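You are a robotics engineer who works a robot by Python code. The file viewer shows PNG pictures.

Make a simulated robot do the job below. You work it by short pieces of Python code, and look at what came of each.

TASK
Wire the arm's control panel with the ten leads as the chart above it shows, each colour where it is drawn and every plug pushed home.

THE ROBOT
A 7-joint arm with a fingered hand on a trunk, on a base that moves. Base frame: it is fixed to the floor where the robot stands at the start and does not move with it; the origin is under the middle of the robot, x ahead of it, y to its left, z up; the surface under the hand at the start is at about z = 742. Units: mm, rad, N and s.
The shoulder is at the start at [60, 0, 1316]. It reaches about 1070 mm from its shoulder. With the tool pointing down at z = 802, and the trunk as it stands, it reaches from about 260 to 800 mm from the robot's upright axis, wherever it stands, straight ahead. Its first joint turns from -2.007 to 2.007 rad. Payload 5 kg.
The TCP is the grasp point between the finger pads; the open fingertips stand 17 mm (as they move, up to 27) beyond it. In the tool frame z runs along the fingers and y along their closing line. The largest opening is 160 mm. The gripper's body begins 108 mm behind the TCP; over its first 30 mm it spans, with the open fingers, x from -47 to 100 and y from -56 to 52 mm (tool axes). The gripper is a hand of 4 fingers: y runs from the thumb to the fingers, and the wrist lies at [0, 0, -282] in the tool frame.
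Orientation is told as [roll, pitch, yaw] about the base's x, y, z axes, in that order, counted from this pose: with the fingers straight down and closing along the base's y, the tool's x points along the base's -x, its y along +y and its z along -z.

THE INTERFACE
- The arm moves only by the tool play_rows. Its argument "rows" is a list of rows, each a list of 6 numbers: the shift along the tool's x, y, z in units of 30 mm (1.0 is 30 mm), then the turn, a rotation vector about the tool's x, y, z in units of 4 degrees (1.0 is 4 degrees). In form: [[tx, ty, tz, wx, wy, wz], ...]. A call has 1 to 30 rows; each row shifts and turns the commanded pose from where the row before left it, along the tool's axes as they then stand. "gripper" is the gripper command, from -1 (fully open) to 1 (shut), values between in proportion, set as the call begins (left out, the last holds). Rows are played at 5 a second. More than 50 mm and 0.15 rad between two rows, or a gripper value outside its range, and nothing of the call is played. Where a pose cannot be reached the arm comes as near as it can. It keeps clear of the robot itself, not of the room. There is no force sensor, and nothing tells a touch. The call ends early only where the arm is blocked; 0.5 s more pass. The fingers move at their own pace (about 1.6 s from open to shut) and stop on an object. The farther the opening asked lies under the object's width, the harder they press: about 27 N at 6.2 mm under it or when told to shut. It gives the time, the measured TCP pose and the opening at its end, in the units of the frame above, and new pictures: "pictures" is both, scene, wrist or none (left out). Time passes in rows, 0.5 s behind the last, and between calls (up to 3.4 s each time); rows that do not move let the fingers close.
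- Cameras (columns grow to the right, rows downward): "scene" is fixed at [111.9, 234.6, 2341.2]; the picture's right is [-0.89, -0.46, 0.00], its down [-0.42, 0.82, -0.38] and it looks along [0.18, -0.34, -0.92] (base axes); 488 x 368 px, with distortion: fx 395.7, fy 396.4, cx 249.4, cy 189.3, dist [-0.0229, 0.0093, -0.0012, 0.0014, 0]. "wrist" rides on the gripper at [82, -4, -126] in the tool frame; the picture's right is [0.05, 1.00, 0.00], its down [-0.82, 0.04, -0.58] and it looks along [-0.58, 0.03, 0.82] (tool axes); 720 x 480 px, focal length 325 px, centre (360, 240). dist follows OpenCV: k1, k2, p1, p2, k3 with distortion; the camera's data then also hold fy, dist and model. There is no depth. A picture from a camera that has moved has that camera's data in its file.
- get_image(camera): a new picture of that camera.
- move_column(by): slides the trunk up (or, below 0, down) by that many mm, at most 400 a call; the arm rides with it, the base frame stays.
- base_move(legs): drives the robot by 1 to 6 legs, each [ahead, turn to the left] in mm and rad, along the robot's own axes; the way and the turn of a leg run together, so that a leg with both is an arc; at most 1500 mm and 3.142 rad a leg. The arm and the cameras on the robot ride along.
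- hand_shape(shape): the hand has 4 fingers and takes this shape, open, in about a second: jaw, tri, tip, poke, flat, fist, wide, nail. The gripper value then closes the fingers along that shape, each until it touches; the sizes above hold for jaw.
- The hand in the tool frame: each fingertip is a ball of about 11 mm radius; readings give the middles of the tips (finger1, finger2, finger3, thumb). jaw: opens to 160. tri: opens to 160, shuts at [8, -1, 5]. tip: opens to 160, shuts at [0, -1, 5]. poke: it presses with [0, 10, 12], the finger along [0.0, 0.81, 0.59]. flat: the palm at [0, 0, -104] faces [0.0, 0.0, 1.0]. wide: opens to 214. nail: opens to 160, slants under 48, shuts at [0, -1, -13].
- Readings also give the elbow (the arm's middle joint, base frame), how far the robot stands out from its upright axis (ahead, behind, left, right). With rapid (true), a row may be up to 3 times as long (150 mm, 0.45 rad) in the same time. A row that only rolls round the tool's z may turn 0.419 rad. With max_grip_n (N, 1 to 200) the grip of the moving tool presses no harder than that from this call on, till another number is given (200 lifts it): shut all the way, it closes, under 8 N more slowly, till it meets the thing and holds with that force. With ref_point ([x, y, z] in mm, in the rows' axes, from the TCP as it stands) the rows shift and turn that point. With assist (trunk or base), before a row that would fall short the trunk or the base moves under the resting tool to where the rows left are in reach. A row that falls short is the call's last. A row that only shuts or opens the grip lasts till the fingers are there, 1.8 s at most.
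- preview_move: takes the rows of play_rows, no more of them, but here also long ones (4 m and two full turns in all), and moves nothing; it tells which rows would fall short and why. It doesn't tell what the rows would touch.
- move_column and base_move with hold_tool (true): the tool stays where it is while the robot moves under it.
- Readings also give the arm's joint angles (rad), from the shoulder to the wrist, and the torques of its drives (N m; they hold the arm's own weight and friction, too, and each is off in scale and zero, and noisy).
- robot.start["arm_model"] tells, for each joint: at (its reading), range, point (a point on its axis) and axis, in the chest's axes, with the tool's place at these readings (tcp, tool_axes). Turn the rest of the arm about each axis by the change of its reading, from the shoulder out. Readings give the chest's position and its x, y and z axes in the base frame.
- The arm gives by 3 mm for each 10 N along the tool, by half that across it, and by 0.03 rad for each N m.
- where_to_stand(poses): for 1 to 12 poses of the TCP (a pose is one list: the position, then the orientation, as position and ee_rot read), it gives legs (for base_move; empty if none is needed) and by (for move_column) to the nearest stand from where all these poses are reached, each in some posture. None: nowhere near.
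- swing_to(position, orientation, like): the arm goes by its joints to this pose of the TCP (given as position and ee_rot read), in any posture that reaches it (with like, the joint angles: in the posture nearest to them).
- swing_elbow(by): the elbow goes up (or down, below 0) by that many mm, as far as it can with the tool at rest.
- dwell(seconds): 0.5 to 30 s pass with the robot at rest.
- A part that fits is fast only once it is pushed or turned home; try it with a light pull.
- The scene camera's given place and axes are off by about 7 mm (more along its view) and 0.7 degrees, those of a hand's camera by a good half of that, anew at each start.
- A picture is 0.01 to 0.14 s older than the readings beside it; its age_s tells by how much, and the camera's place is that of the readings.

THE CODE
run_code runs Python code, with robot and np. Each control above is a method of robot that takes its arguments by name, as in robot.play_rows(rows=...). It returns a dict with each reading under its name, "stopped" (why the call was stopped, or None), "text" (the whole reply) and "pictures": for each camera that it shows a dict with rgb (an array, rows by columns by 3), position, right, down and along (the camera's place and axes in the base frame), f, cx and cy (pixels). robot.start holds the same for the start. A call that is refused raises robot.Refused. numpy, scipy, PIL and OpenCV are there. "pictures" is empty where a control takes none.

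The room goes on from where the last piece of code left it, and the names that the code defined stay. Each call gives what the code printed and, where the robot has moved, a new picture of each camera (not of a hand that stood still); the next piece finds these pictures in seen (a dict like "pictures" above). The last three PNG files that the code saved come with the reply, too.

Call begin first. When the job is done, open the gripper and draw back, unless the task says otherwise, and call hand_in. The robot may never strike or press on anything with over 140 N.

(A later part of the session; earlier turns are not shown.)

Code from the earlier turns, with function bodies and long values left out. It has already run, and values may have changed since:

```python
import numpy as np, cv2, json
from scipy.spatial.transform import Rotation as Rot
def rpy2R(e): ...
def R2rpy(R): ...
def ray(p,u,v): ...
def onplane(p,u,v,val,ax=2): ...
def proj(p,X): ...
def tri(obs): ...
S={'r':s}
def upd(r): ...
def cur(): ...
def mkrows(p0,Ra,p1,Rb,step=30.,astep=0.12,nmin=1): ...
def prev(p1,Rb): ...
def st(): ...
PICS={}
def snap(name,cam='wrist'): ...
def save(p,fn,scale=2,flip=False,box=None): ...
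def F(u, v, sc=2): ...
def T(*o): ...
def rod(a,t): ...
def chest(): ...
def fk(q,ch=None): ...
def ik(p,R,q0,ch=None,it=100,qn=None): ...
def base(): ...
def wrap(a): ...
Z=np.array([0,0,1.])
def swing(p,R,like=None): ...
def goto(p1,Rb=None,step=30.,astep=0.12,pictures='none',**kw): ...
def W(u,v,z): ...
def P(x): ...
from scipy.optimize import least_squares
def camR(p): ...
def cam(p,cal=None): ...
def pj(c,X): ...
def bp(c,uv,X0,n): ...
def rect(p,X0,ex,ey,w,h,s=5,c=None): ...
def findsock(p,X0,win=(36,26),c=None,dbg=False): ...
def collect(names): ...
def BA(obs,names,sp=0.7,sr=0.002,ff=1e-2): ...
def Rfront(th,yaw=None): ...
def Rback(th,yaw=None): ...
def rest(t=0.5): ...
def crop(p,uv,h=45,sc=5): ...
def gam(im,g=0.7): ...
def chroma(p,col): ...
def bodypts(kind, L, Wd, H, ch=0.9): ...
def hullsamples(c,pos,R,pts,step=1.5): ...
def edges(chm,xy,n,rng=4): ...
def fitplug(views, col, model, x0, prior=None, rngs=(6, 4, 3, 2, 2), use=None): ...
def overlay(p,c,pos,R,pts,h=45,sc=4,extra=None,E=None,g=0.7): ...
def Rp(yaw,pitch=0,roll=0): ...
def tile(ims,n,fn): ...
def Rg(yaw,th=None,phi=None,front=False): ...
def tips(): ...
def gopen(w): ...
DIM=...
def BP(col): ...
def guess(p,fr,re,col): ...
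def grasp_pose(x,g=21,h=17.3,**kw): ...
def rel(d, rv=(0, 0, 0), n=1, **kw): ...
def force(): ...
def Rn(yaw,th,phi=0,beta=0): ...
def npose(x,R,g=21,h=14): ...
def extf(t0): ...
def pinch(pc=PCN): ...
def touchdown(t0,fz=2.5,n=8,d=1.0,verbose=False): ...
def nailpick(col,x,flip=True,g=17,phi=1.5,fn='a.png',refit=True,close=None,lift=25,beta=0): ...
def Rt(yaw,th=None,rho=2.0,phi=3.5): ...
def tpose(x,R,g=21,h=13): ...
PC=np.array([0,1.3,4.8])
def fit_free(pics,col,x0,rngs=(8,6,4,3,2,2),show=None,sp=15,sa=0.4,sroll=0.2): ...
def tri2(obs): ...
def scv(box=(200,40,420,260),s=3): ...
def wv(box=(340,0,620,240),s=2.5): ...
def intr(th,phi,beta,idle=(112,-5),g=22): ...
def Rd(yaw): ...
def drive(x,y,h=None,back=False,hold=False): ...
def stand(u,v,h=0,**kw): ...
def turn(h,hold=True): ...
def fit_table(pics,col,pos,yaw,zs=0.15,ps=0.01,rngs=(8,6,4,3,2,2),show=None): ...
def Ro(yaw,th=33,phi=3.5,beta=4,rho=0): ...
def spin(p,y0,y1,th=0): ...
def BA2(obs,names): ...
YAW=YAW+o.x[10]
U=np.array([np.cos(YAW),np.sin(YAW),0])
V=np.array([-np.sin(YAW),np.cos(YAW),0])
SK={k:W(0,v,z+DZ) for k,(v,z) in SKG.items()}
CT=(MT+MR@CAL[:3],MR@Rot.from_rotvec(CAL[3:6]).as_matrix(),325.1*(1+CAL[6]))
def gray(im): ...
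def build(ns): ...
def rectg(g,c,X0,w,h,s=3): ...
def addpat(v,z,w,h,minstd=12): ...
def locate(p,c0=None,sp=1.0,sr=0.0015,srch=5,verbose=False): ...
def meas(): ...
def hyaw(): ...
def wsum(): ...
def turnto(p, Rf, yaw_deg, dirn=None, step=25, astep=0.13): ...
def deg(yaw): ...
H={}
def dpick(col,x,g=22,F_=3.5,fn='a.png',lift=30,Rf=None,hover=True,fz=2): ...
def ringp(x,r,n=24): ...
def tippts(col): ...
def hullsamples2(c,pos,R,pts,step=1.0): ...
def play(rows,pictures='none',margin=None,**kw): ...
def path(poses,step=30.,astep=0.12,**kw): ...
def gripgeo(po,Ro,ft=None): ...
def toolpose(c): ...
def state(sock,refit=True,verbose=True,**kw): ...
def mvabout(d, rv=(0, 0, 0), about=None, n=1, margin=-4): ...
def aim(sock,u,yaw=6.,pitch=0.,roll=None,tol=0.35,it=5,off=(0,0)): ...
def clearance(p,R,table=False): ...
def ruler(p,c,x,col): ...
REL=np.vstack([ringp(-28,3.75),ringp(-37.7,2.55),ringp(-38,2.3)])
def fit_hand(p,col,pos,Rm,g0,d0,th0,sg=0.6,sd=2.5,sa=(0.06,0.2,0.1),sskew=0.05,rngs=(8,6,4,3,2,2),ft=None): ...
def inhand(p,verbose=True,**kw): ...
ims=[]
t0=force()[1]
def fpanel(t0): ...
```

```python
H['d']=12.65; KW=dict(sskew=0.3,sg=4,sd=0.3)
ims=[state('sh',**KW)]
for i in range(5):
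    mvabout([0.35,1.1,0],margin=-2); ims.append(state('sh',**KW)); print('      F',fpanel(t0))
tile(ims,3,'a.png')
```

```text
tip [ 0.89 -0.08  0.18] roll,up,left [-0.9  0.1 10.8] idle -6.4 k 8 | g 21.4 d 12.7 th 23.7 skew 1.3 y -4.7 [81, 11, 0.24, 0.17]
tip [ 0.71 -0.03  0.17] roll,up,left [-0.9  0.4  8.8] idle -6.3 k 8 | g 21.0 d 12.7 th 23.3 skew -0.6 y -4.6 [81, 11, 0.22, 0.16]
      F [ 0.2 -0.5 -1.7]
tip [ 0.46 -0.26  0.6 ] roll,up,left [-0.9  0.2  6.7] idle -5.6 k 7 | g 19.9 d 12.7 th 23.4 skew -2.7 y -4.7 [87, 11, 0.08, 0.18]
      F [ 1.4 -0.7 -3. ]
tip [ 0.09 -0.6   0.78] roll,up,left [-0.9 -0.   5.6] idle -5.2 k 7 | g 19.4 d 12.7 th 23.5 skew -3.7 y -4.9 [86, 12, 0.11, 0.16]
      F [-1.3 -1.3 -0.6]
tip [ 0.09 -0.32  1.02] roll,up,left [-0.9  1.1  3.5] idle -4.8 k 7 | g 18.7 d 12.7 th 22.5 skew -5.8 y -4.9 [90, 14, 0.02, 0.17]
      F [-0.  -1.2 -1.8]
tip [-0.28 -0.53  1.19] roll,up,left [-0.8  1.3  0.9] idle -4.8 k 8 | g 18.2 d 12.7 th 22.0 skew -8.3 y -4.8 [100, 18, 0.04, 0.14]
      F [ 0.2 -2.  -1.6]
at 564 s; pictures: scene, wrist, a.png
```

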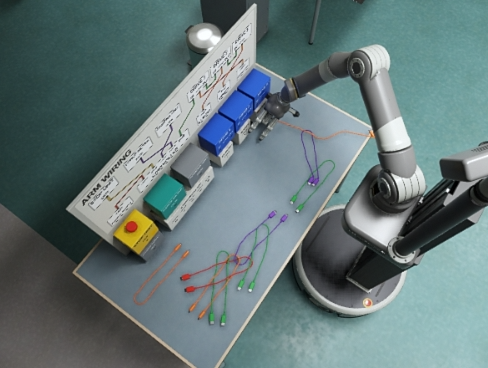

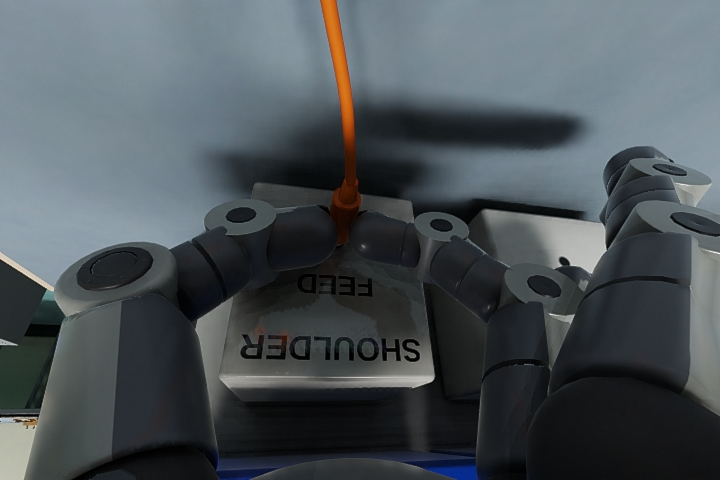

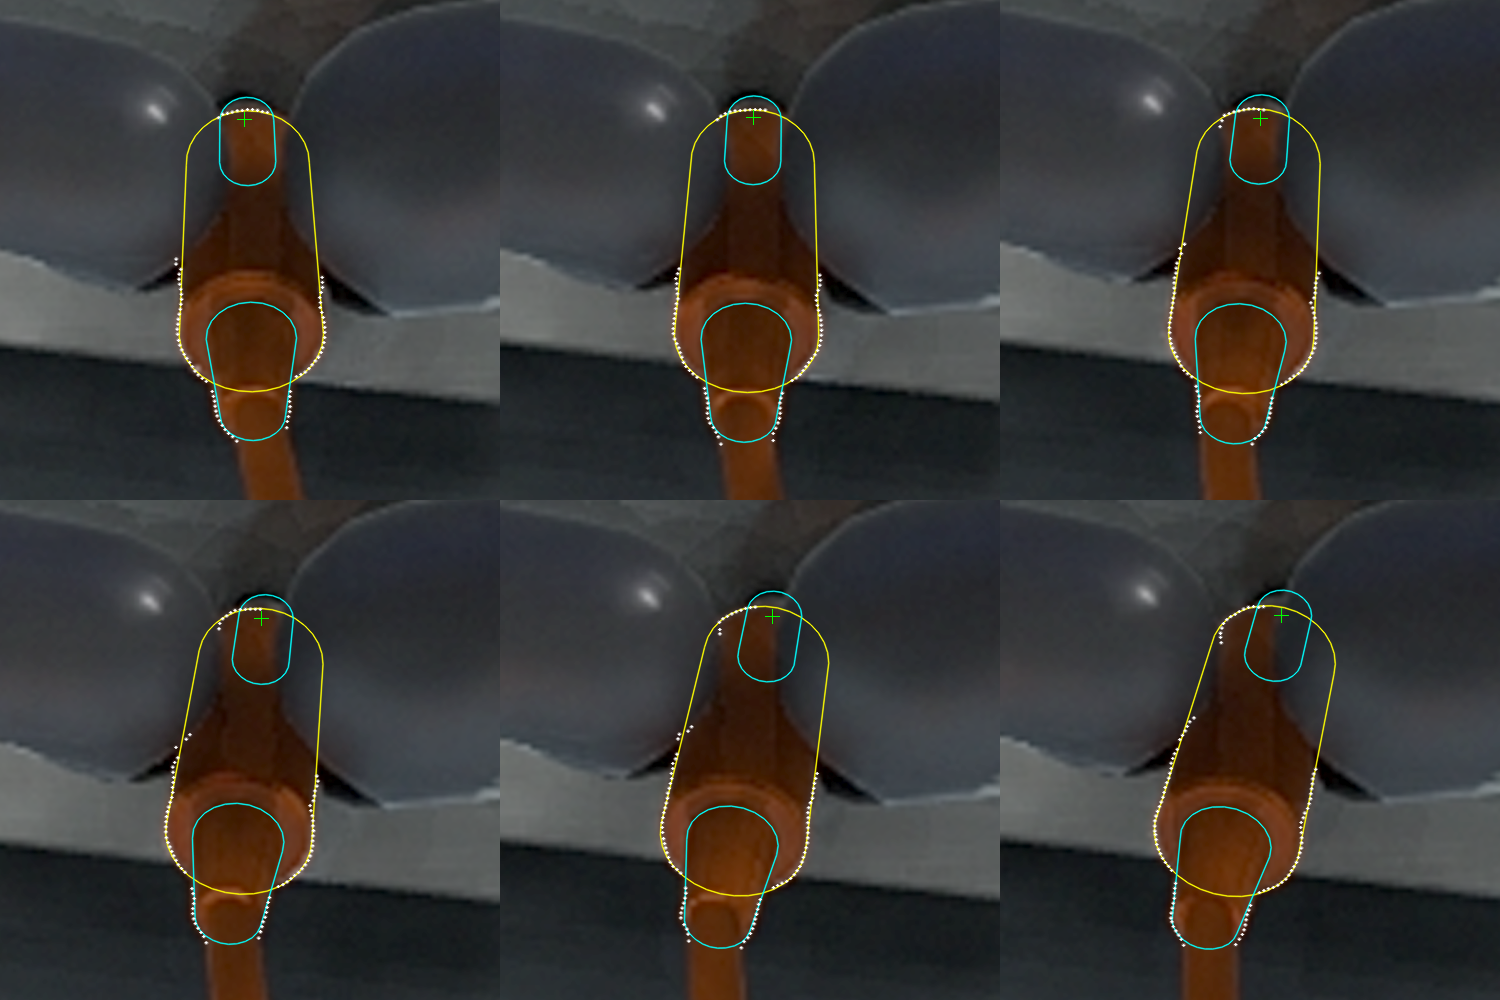

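```python
def grippt(): return H['tp']+H['tR']@np.array([0,-4.8,-4.])
mvabout([0,0,0],[0,0,4],about=grippt(),margin=-2); ims=[state('sh',**KW)]
r=play([[0]*6]*6,gripper=1,max_grip_n=8);print(r['fingertips'],r['opening']);ims.append(state('sh',**KW));print('      F',fpanel(t0))
for i in range(4):
    mvabout([1,0,0],margin=-3); ims.append(state('sh',**KW)); print('      F',fpanel(t0),S['r']['fingertips'][1:])
tile(ims,3,'a.png')
```

```text
tip [4.65 4.17 2.91] roll,up,left [-0.8  1.7  6.2] idle -13.1 k 6 | g 23.8 d 12.6 th 21.6 skew -7.1 y -4.9 [3, 0, -0.0, 0.37]
[[30.0, 96.0, 4.1], [-0.3, 5.5, -13.4], [-31.0, 95.2, 4.5], [-0.6, -14.4, -15.5]] 0.2
tip [5.31 3.63 3.19] roll,up,left [-0.8  1.9  6.8] idle -4.9 k 6 | g 23.8 d 12.7 th 21.5 skew -6.4 y -4.8 [0, 0, 0.0, 9]
      F [ 0.   0.1 -0.3]
tip [5.87 4.27 3.33] roll,up,left [-0.9  2.   7.4] idle -4.2 k 6 | g 23.7 d 12.6 th 21.4 skew -5.7 y -4.8 [0, 0, 0.0, 9]
      F [-0.1 -0.2 -0.1] [[-0.3, 5.5, -13.4], [-31.0, 95.2, 4.5], [-0.6, -14.4, -15.5]]
tip [7.3  4.43 3.39] roll,up,left [-0.9  2.2  8.1] idle -2.9 k 7 | g 23.7 d 12.7 th 21.3 skew -5.1 y -4.8 [0, 0, 0.0, 9]
      F [-0.5  0.   0.5] [[-0.3, 5.5, -13.4], [-31.0, 95.2, 4.5], [-0.6, -14.4, -15.5]]
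tip [8.36 4.87 3.26] roll,up,left [-0.9  2.4  8.4] idle -1.5 k 6 | g 23.7 d 12.7 th 21.2 skew -4.6 y -4.8 [0, 0, 0.0, 9]
      F [ 0.1 -0.2 -0.1] [[-0.3, 5.5, -13.4], [-31.0, 95.2, 4.5], [-0.6, -14.4, -15.5]]
tip [9.14 5.52 3.21] roll,up,left [-0.9  2.4  8.9] idle -0.8 k 6 | g 23.7 d 12.7 th 21.1 skew -4.2 y -4.8 [0, 0, 0.0, 9]
      F [-0.1 -0.1  0.4] [[-0.3, 5.5, -13.4], [-31.0, 95.2, 4.5], [-0.6, -14.4, -15.5]]
at 569 s; pictures: scene, wrist, a.png
```

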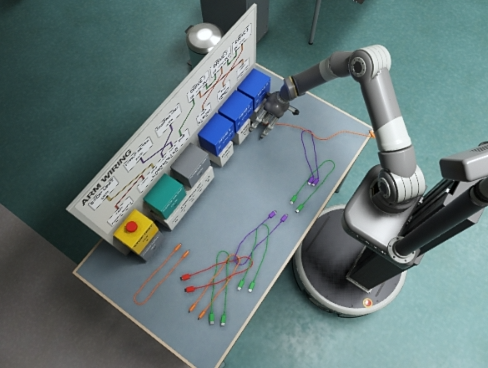

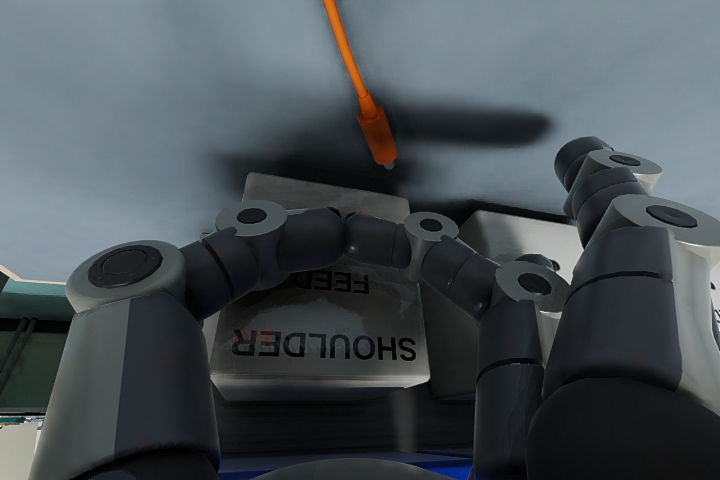

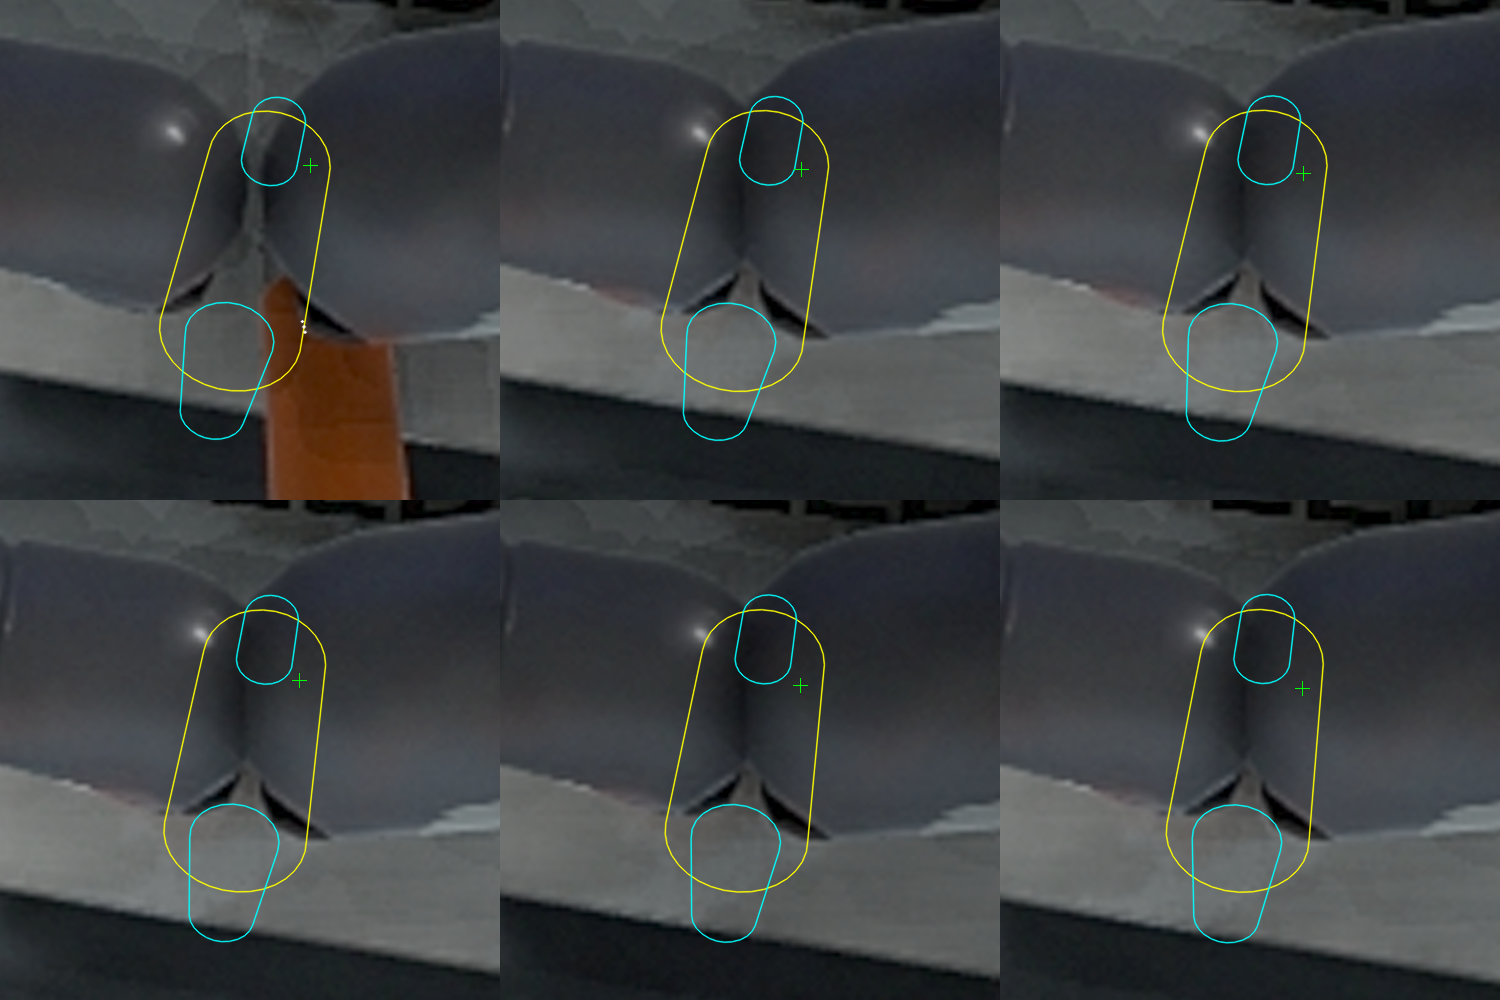

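```python
play([[0]*6],gripper=gopen(24),max_grip_n=200)
rel(-U*120+Z*60,n=5)
upd(robot.hand_shape(shape='tip'));play([[0]*6],gripper=gopen(26))
Rf=lambda y:Rt(y,np.radians(35))
turnto(W(-330,-560,900),lambda y:Rn(y,0),-180,dirn=-1);st()
goto(W(-450,-600,840),Rt(YAW-np.radians(30),np.radians(40)));rest();st();pa=snap('e1');save(pa,'a.png',2)
```

```text
pos [187.6, -791.9, 900.4] rot [0.0, -0.004, 3.011] open 26.2 q [-0.113, 0.815, -1.093, 2.112, 0.723, 1.025, -0.304] t 581.2
!! short 17.7 0.109 None ['out of reach, approached as far as the arm can: row 8 (row 8: joint 4 at its end (1 is at the shoulder); short by 17.0 mm and 0.122 rad)']
pos [79.7, -815.7, 847.7] rot [0.034, 0.609, 2.531] open 26.2 q [0.456, 0.824, -0.826, 2.56, 1.861, 1.23, -1.442] t 583.3
Traceback (most recent call last):
  File "code78", line 7, in <module>
    goto(W(-450,-600,840),Rt(YAW-np.radians(30),np.radians(40)));rest();st();pa=snap('e1');save(pa,'a.png',2)
    ~~~~^^^^^^^^^^^^^^^^^^^^^^^^^^^^^^^^^^^^^^^^^^^^^^^^^^^^^^^^
  File "code15", line 8, in goto
    print('!! short',round(e,1),round(a,3),r['stopped'], [l for l in r['text'].split('\n') if 'short' in l or 'block' in l]); st(); raise RuntimeError('short')
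                                                                                                                                    ^^^^^^^^^^^^^^^^^^^^^^^^^^^
RuntimeError: short
at 583 s; pictures: scene, wrist
```

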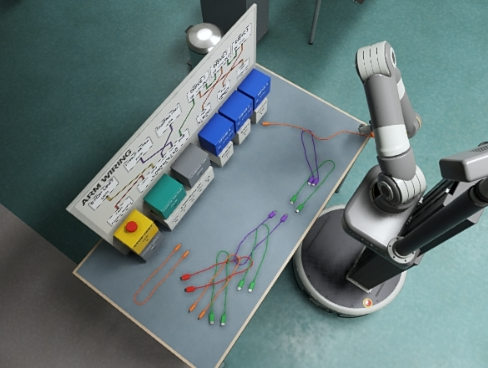

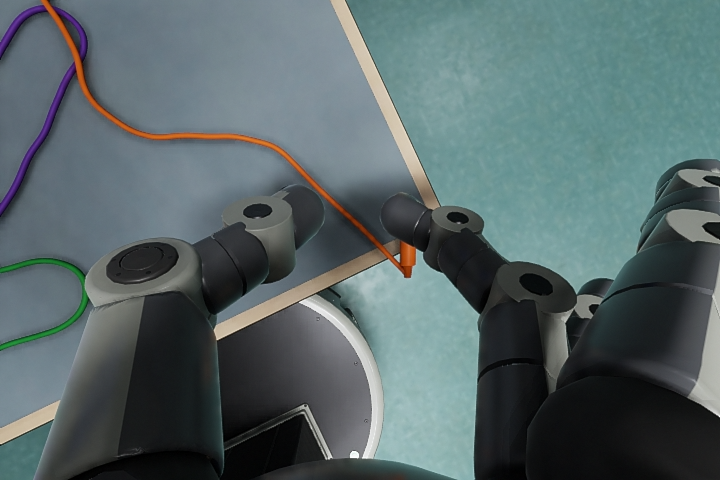

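```python
goto(W(-400,-590,950),Rn(YAW+np.radians(152),0))
stand(-790,-70,back=True);st()
upd(robot.hand_shape(shape='nail'));play([[0]*6],gripper=gopen(23))
Rflip=lambda y:Rn(y+np.pi,0,np.radians(1.5))
goto(W(-455,-630,815),Rflip(YAW-np.radians(28)));rest();st();p1=snap('g1');save(p1,'a.png',2)
```

```text
base [-786.28  -70.75] -0.6 None []
pos [57.3, -635.7, 947.3] rot [0.0, 0.002, 2.522] open 26.2 q [-0.056, 0.698, -1.208, 2.169, 0.592, 1.054, 0.072] t 592.0
pos [53.9, -845.4, 815.3] rot [0.028, -0.001, 2.523] open 22.5 q [0.515, 1.168, -0.904, 1.517, 0.724, 1.133, 0.014] t 599.8
at 600 s; pictures: scene, wrist, a.png
```

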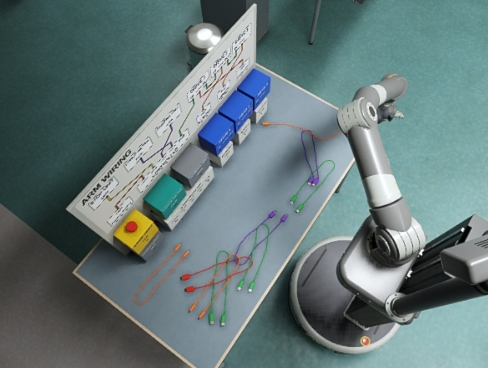

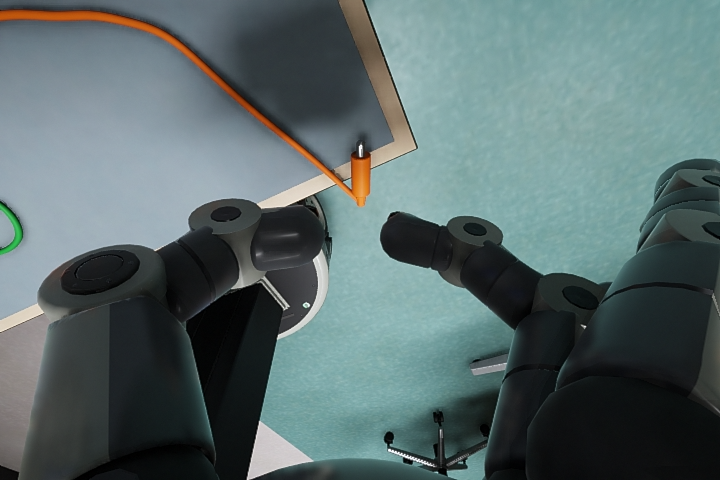

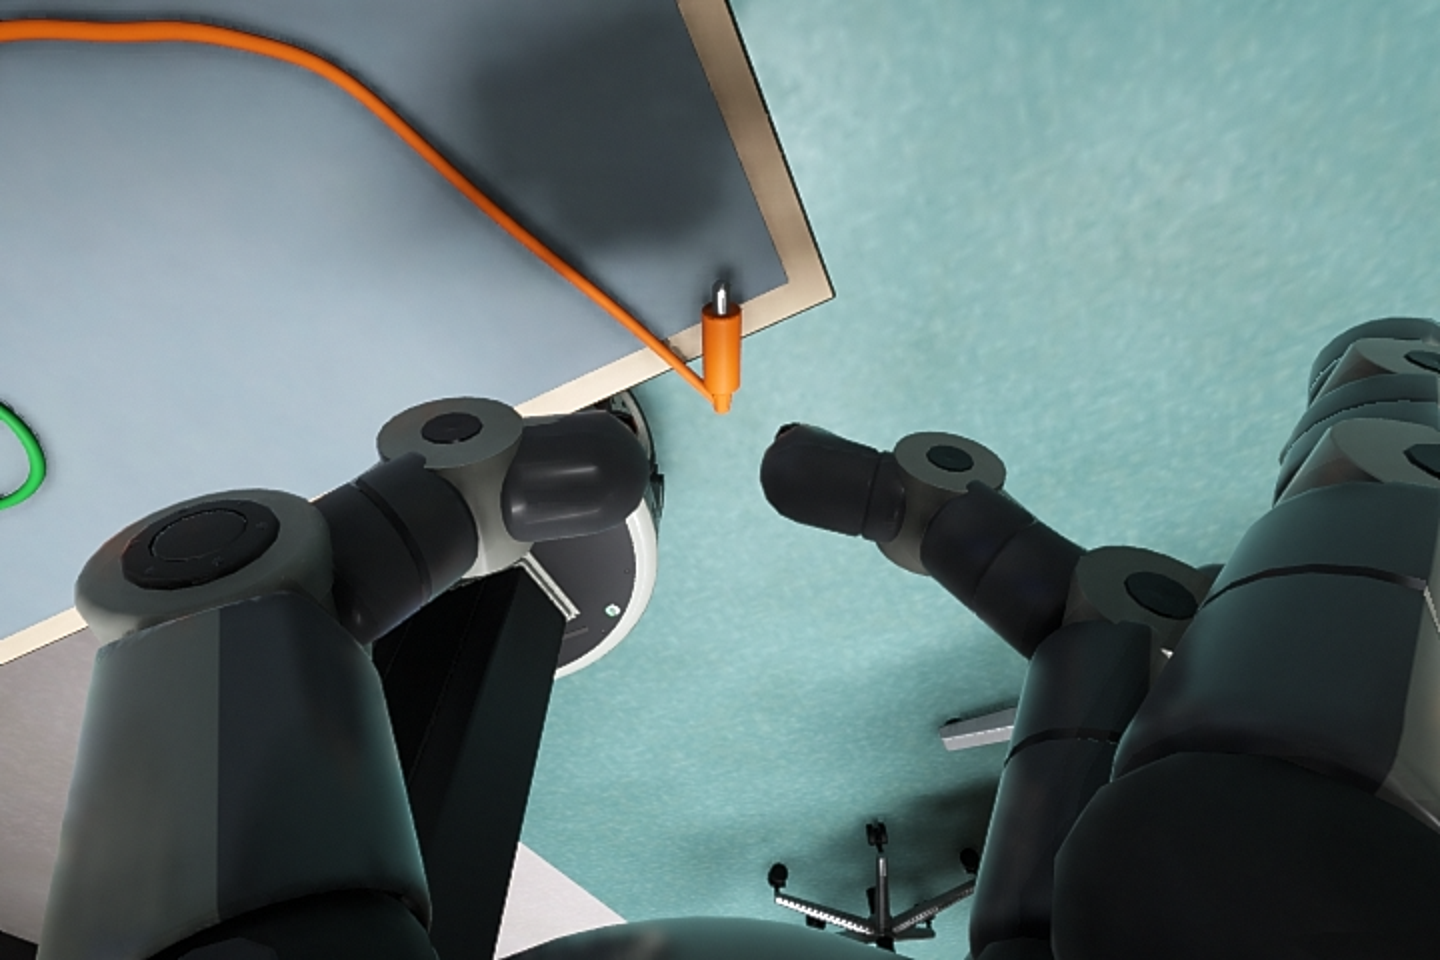

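```python
upd(robot.hand_shape(shape='tip'));play([[0]*6],gripper=gopen(26))
a,yw=guess(p1,(361,158),(361,192),'orange');print(P(a),deg(yw))
def Rc(x,th,roll):
    return Rp(x[3],x[4])@Rot.from_euler('x',np.radians(roll)).as_matrix()@Rfront(np.radians(th),0)@Rot.from_euler('x',-np.radians(3.5)).as_matrix()
def cpose(x,R,g=21): return x[:3]-g*Rp(x[3],x[4])[:,0]-R@PC
x=np.array([*a,yw,0,0]); R=Rc(x,60,45)
goto(cpose(x,R)+Z*45-R[:,2]*10,R);rest();st();p2=snap('g2')
x=fit_free([p1,p2],'orange',x,show='a.png',rngs=(12,8,6,4,3,2))
```

```text
[-456.7  -636.52  747.7 ] -24.613174804907786
pos [21.0, -837.1, 799.9] rot [-1.044, 0.66, 1.693] open 24.6 q [1.356, 1.223, -0.291, 1.641, 1.199, 1.662, -0.89] t 606.9
plug orange P [-463.   -633.78  736.45] yaw -27.7 pitch,roll [-43.41   0.  ] n 55 med 0.13 sd [0.98 0.54 1.86] [1.   4.27 0.06]
at 607 s; pictures: scene, wrist, a.png
```

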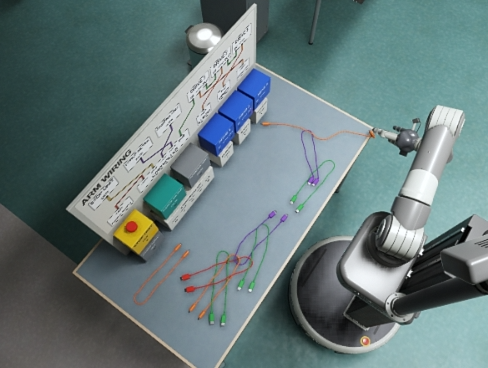

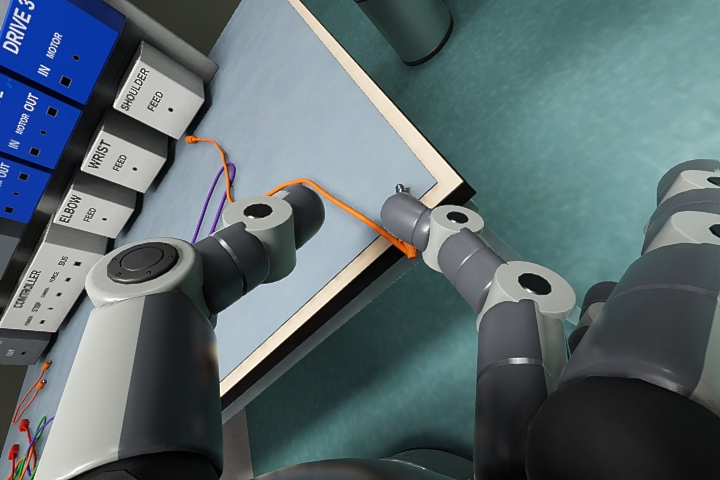

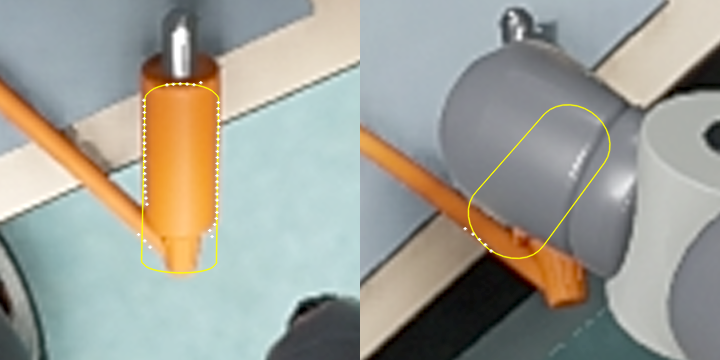

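```python
def ends2x(fr,re,col):
    d=fr-re; L=np.linalg.norm(d); d/=L; c=(fr+re)/2+d*(38-DIM[col][4])/2; print('length',L)
    return np.array([*c,np.arctan2(d[1],d[0]),np.arcsin(d[2]),0])
x=ends2x(tri2([(p1,(361,141.5)),(p2,(399.5,185))]),tri2([(p1,(361.5,205)),(p2,(413,256))]),'orange');print(P(x[:3]),deg(x[3]),np.degrees(x[4]))
R=Rc([0,0,0,x[3],0],60,45)
goto(cpose(x,R)-R[:,2]*45+R[:,0]*10,R);rest();st();p2=snap('g2')
x=fit_free([p1,p2],'orange',x,show='a.png',rngs=(6,4,3,2),sp=3,sa=.15)
```

```text
length 46.26947717445005
[-455.16 -637.19  747.71] -23.64822064855641 7.281965112594929
pos [-6.3, -840.2, 772.1] rot [-1.051, 0.657, 1.712] open 24.6 q [1.403, 1.307, -0.305, 1.539, 1.134, 1.712, -0.901] t 608.2
plug orange P [-454.23 -637.18  748.41] yaw -24.4 pitch,roll [8.49 0.  ] n 123 med 0.23 sd [0.12 0.09 0.18] [0.38 0.72 0.06]
at 608 s; pictures: scene, wrist, a.png
```

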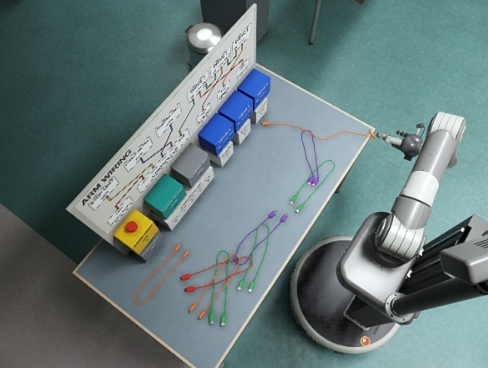

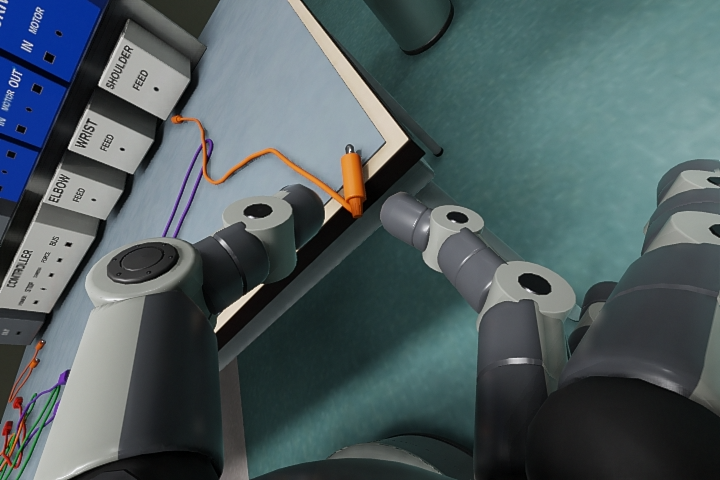

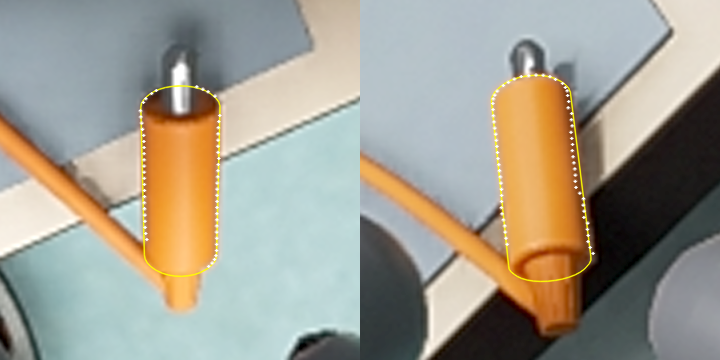

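```python
R=Rc(x,66,42); pg=cpose(x,R,22)
play([[0]*6],gripper=gopen(21))
goto(pg-R[:,2]*25+Z*4,R);rest();p3=snap('g3');x=fit_free([p1,p2,p3],'orange',x,rngs=(4,3,2),sp=3,sa=.15)
R=Rc(x,66,42); pg=cpose(x,R,22);t0=force()[1]
goto(pg-R[:,2]*8+Z*2,R,step=6);goto(pg,R,step=3);print(fpanel(t0));p4=snap('g4')
c=cam(p4); hp=CT[0]+CT[1]@c[1].T@(x[:3]-c[0]); hR=CT[1]@c[1].T@Rp(x[3],x[4],np.radians(42)); print(gripgeo(hp,hR))
ims=[overlay(p4,CT,hp,hR,BP('orange'),h=50,sc=5)]
r=play([[0]*6],gripper=1,max_grip_n=3);print(r['opening'],r['fingertips'],fpanel(t0));ims.append(overlay(snap('g5'),CT,hp,hR,BP('orange'),h=50,sc=5))
rel(Z*15-U*3,n=3)
r=play([[0]*6]*3,gripper=1,max_grip_n=8);print(r['opening'],r['fingertips']);ims.append(overlay(snap('g6'),CT,hp,hR,BP('orange'),h=50,sc=5))
tile(ims,3,'a.png')
```

```text
plug orange P [-454.35 -636.88  748.61] yaw -24.0 pitch,roll [8.05 0.  ] n 190 med 0.46 sd [0.16 0.1  0.17] [0.42 0.69 0.06]
[-5.6 -1.4 -0.2]
(np.float64(25.390782195580954), np.float64(1.0215329657253038))
9.4 [[30.3, 117.4, -8.0], [0.3, 17.9, 6.5], [-29.5, 115.2, -8.3], [-0.9, -15.3, 3.4]] [-8.4 -2.3 -1. ]
9.3 [[30.4, 108.6, -2.7], [0.1, 17.5, 6.2], [-29.6, 108.1, -3.4], [0.6, -14.5, 3.9]]
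at 616 s; pictures: scene, wrist, a.png
```

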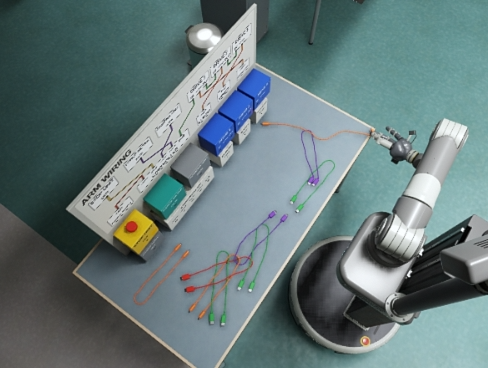

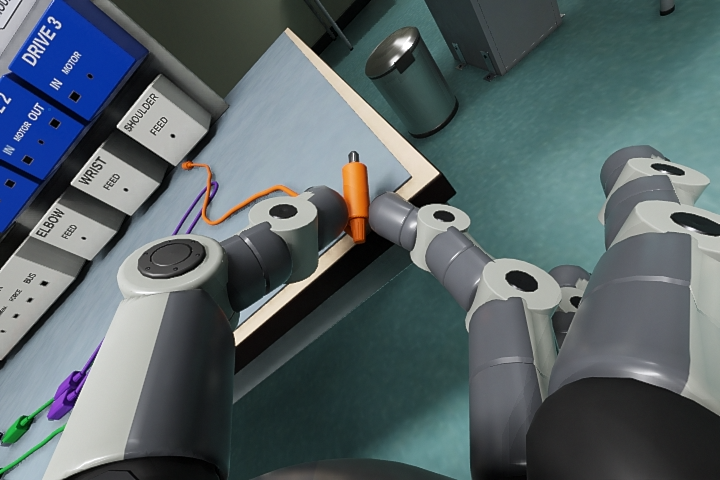

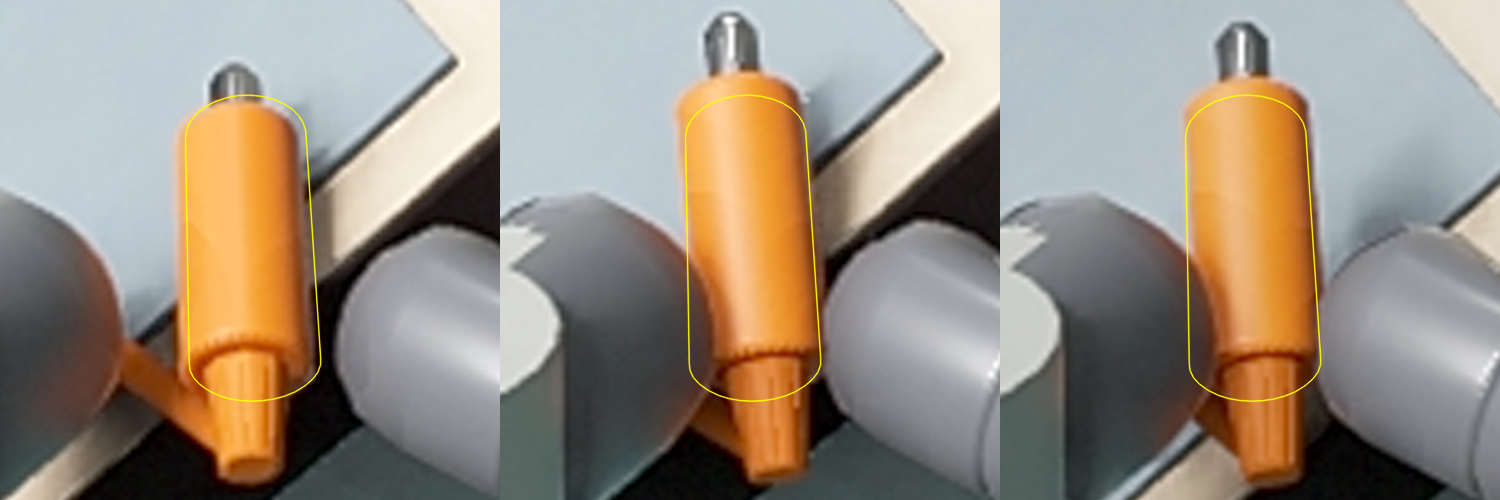

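```python
def inhand(p,verbose=True,**kw):
    k=dict(sg=H['sg'],sd=H['sd'],sskew=0.15); k.update(kw)
    H['hp'],H['hR'],im=fit_hand(p,H['col'],H['hp'],H['hR'],H['g'],H['d'],None,**k)
    a=H['hR'][:,0]; g,d=gripgeo(H['hp'],H['hR'])
    H['txt']='g %.1f d %.1f th %.1f skew %.1f y %.1f %s'%(g,d,np.degrees(np.arctan2(a[2],a[0])),np.degrees(np.arcsin(a[1])),(H['hp']-20*a)[1],list(H['fit'].values()))
    if verbose: print('   in hand:',H['txt'])
    return im
def fit_hand(p,col,pos,Rm,g0,d0,th0,sg=0.6,sd=2.5,sa=(0.06,0.2,0.1),sskew=0.05,rngs=(8,6,4,3,2,2),ft=None,sb=0.3,b0=-0.15):
    d=DIM[col]; pos=np.array(pos,float); sa=np.array(sa,float)
    if d[0]=='cyl': sa[0]=1e-3
    B=BP(col); gp=np.array([-20.,0,0])
    def model(x):
        Rr=Rm@Rot.from_rotvec(x[3:6]).as_matrix(); return pos+Rm@(x[:3]+gp)-Rr@gp,Rr
    ft0=S['r']['fingertips'] if ft is None else ft
    ft=np.array(ft0)[[1,3]]+[0,.7,0]; fq=pj(CT,ft); fr=np.array([11.,12.8])/np.linalg.norm(ft-CT[0],axis=1)*325+0.5
    x=np.zeros(7); x[6]=b0; ch=chroma(p,col)
    for rng in rngs:
        po,Ro=model(x); D=[]; hull=cv2.convexHull(pj(CT,po+B@Ro.T).astype(np.float32)); hr=cv2.convexHull(pj(CT,po+REL@Ro.T).astype(np.float32))
        for pts,other in ((B,hr),(REL,hull)):
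            a,b,t,n,xy=hullsamples2(CT,po,Ro,pts)
            e,ok=edges(ch,xy,n,rng)
            ok&=np.array([cv2.pointPolygonTest(other,(float(q[0]),float(q[1])),True)<-1.0 for q in xy])
            for q,r in zip(fq,fr): ok&=np.linalg.norm(xy-q,axis=1)>r
            X=pts[a]*(1-t)+pts[b]*t
            D.append((X[ok],n[ok],e[ok]))
        X,n,e=[np.concatenate(k) for k in zip(*D)]; fs=max(1,rng/2)
        def res(x):
            po,Ro=model(x); g,dd=gripgeo(po,Ro,ft0)
            r=(((pj(CT,po+X@Ro.T)-e)*n).sum(1)+x[6])/0.5; r=np.sign(r)*fs*np.sqrt(np.log1p((r/fs)**2))*0.5
            return np.r_[r,(g-g0)/sg,(dd-d0)/sd,x[1]/4,x[3:6]/sa,Ro[1,0]/sskew,(x[6]-b0)/sb]
        o_=least_squares(res,x,x_scale=[1,1,1,.03,.03,.03,.3]); x=o_.x
    po,Ro=model(x)
    H['fit']=dict(n=len(X),front=int((X[:,0]>-14).sum()),bias=round(float(x[6]),2),med=round(float(np.median(np.abs(((pj(CT,po+X@Ro.T)-e)*n).sum(1)+x[6]))),2) if len(X) else 9)
    im=overlay(p,CT,po,Ro,B,h=50,sc=5,extra=[po+tippts(col)@Ro.T,po+REL@Ro.T],E=e)
    return po,Ro,im
def state(sock,refit=True,verbose=True,**kw):
    p=snap('st'); c,k=locate(p); tp,tR=toolpose(c)
    im=inhand(p,False,**kw) if refit else overlay(p,CT,H['hp'],H['hR'],BP(H['col']),h=50,sc=5)
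    Rw=tR@H['hR']; L=DIM[H['col']][4]; tip=tp+tR@H['hp']+L*Rw[:,0]; e=P(tip)-P(SK[sock]); a=Rw[:,0]
    ft=tp+np.array(S['r']['fingertips'])@tR.T
    H.update(tp=tp,tR=tR,Rw=Rw,tip=tip,e=e,c=c,ang=np.degrees([np.arcsin(Rw[2,1]),np.arcsin(a[2]),np.arctan2(a@V,a@U)]),idle=max(P(ft[0])[0],P(ft[2])[0])+11)
    uv=pj(CT,H['hp']+BP(H['col'])@H['hR'].T).mean(0); q=(pj(c,SK[sock])-uv+50)*5
    cv2.drawMarker(im,(int(q[0]),int(q[1])),(0,255,0),cv2.MARKER_CROSS,14,1)
    if verbose: print('tip',e,'roll,up,left',H['ang'].round(1),'idle %.1f'%H['idle'],'k',k,'|',H['txt'])
    if H['fit']['n']<25: raise RuntimeError('plug not seen')
    return im
H.update(col='orange',hp=hp,hR=hR,g=26.5,d=0,sg=1.5,sd=1.5)
ims=[inhand(PICS['g6'])]
Ri=lambda y:Rt(y,np.radians(66),rho=0)
goto(W(-440,-610,810),Rt(YAW-np.radians(15),np.radians(66),rho=10),step=15)
goto(W(-90,-420,820),Ri(YAW),step=15);st();ims.append(inhand(snap('i0')))
goto(W(-65,-410,792),Ri(YAW),step=15);rest();ims.append(state('sh'))
tile(ims,3,'a.png')
```

```text
in hand: g 24.7 d 0.7 th 55.8 skew -5.5 y 0.4 [135, 77, -0.4, 0.15]
pos [445.3, -686.7, 822.1] rot [0.062, 1.151, 3.005] open 8.6 q [0.73, 1.107, 0.031, 1.763, 2.098, 1.086, -1.712] t 623.8
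   in hand: g 24.9 d 0.8 th 58.1 skew -4.8 y 0.8 [131, 77, -0.11, 0.1]
tip [-26.16  -1.1    4.7 ] roll,up,left [0.1 7.5 2. ] idle -49.4 k 19 | g 24.9 d 0.9 th 58.4 skew -4.7 y 0.8 [125, 77, -0.03, 0.09]
at 625 s; pictures: scene, wrist, a.png
```

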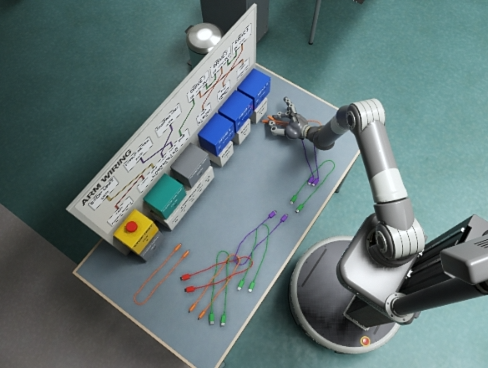

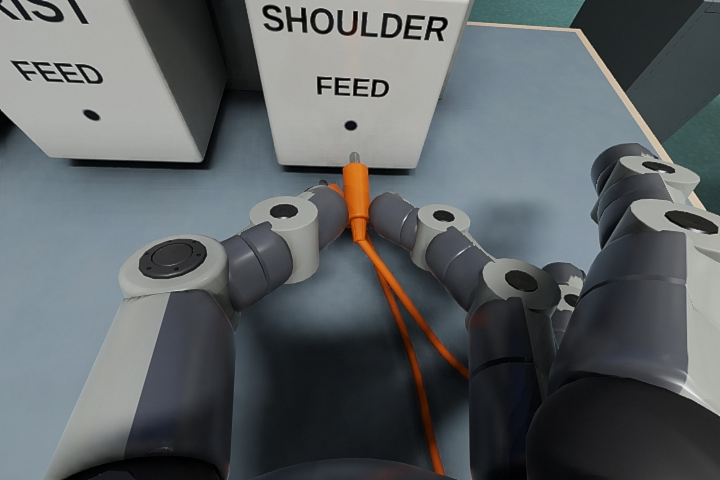

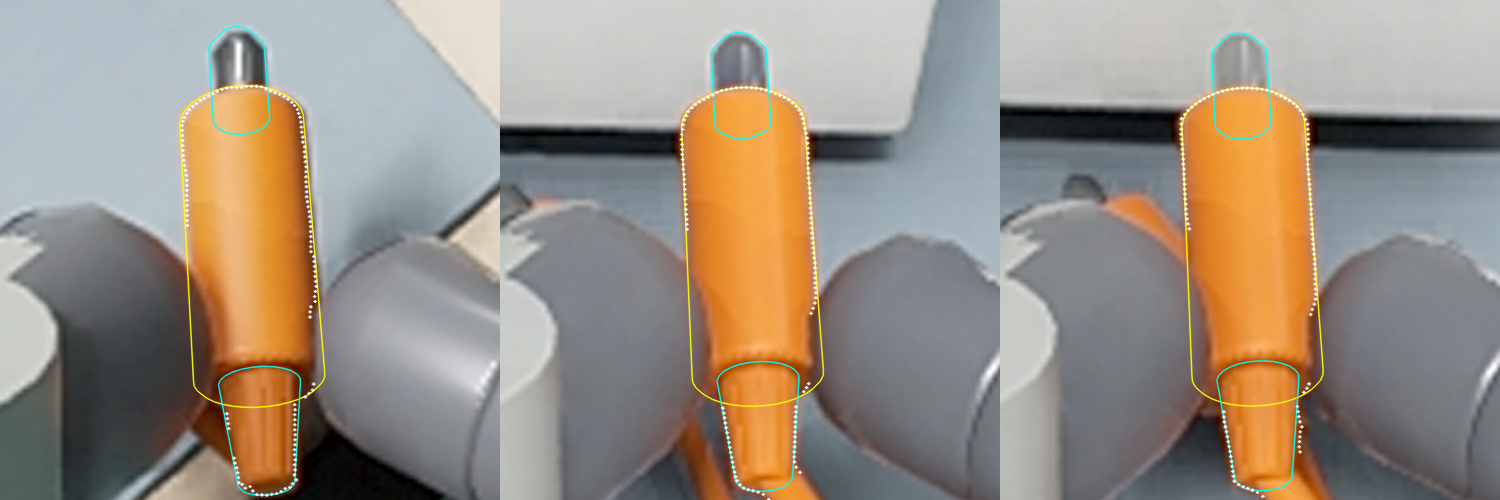

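```python
def aim(sock,u,yaw=0.,pitch=0.,roll=0.,tol=0.3,it=6,off=(0,0),verbose=True):
    for i in range(it):
        im=state(sock,verbose=verbose); e=H['e']-[u,*off]
        rv=np.array([roll-H['ang'][0],H['ang'][1]-pitch,yaw-H['ang'][2]])
        if np.abs(e[1:]).max()<tol and abs(e[0])<1 and np.abs(rv).max()<1.2: break
        if i==it-1: break
        if np.abs(rv).max()<1.2: rv*=0
        mvabout(-e*(1 if np.abs(e).max()>1.5 else 0.7),rv)
    return im
H['g'],H['d']=gripgeo(H['hp'],H['hR'])
ims=[aim('sh',-10,it=2),aim('sh',-4)];t0=force()[1]
for i in range(7):
    e=H['e']; mvabout([1.0,-0.5*e[1],-0.5*e[2]] if e[0]<-0.5 else [1.0,0,0],margin=-2); ims.append(state('sh')); print('      F',fpanel(t0))
    if fpanel(t0)[0]<-4: break
tile(ims[-6:],3,'a.png')
```

```text
tip [-26.19  -1.08   4.84] roll,up,left [0.1 7.9 2.1] idle -49.4 k 19 | g 24.9 d 1.0 th 58.0 skew -4.8 y 0.8 [125, 77, -0.04, 0.09]
tip [-10.06   0.39  -0.01] roll,up,left [ 0.3  0.3 -0.1] idle -31.8 k 19 | g 24.8 d 0.9 th 58.1 skew -4.7 y 0.7 [114, 76, -0.05, 0.08]
tip [-10.04   0.35  -0.04] roll,up,left [ 0.3  0.3 -0.2] idle -31.8 k 19 | g 24.8 d 0.9 th 58.1 skew -4.6 y 0.6 [119, 76, -0.05, 0.08]
tip [-3.13  0.11 -0.69] roll,up,left [ 0.2 -1.5 -0.1] idle -25.8 k 18 | g 25.2 d 0.7 th 59.9 skew -4.7 y 0.7 [104, 76, -0.09, 0.07]
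tip [-3.98 -0.37 -0.7 ] roll,up,left [-0.  -0.1 -0.1] idle -27.4 k 18 | g 25.2 d 0.7 th 59.8 skew -4.7 y 0.7 [108, 76, -0.1, 0.08]
tip [-4.22 -0.18  0.06] roll,up,left [-0.   0.3 -0.1] idle -27.7 k 18 | g 25.1 d 0.7 th 59.5 skew -4.8 y 0.7 [109, 76, -0.1, 0.09]
tip [-3.36  0.48  0.16] roll,up,left [-0.  -0.1 -0.1] idle -26.9 k 18 | g 25.2 d 0.7 th 59.9 skew -4.8 y 0.7 [104, 76, -0.11, 0.08]
      F [-1.7  0.9  1.7]
tip [-2.64  0.09 -0.07] roll,up,left [-0.  -0.1 -0.1] idle -26.1 k 18 | g 25.2 d 0.7 th 59.9 skew -4.8 y 0.7 [105, 76, -0.12, 0.07]
      F [-0.8  0.8  0.8]
tip [-1.57  0.22  0.37] roll,up,left [-0.  -0.2 -0.1] idle -25.1 k 17 | g 25.2 d 0.7 th 59.9 skew -4.8 y 0.7 [106, 76, -0.13, 0.06]
      F [-2.3  1.6  2.1]
tip [-0.32  0.01 -0.24] roll,up,left [-0.   0.1  0.2] idle -23.9 k 17 | g 25.2 d 0.7 th 59.6 skew -5.0 y 0.6 [108, 76, -0.12, 0.05]
      F [ 1.   0.3 -0.8]
tip [-0.25  0.02 -0.29] roll,up,left [-0.   0.5 -0.2] idle -23.7 k 17 | g 25.2 d 0.7 th 59.2 skew -4.7 y 0.7 [108, 76, -0.12, 0.05]
      F [-1.9  0.2  0.8]
tip [0.26 0.06 0.11] roll,up,left [-0.   1.9  0.2] idle -22.9 k 17 | g 24.9 d 0.8 th 57.8 skew -5.0 y 0.7 [109, 77, -0.14, 0.06]
      F [-1.2  0.2 -0.5]
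tip [0.93 0.11 0.51] roll,up,left [-0.   1.7  0.6] idle -21.5 k 17 | g 24.7 d 1.0 th 58.0 skew -5.4 y 0.7 [108, 76, -0.18, 0.05]
      F [-2.6  0.4  0. ]
at 632 s; pictures: scene, wrist, a.png
```

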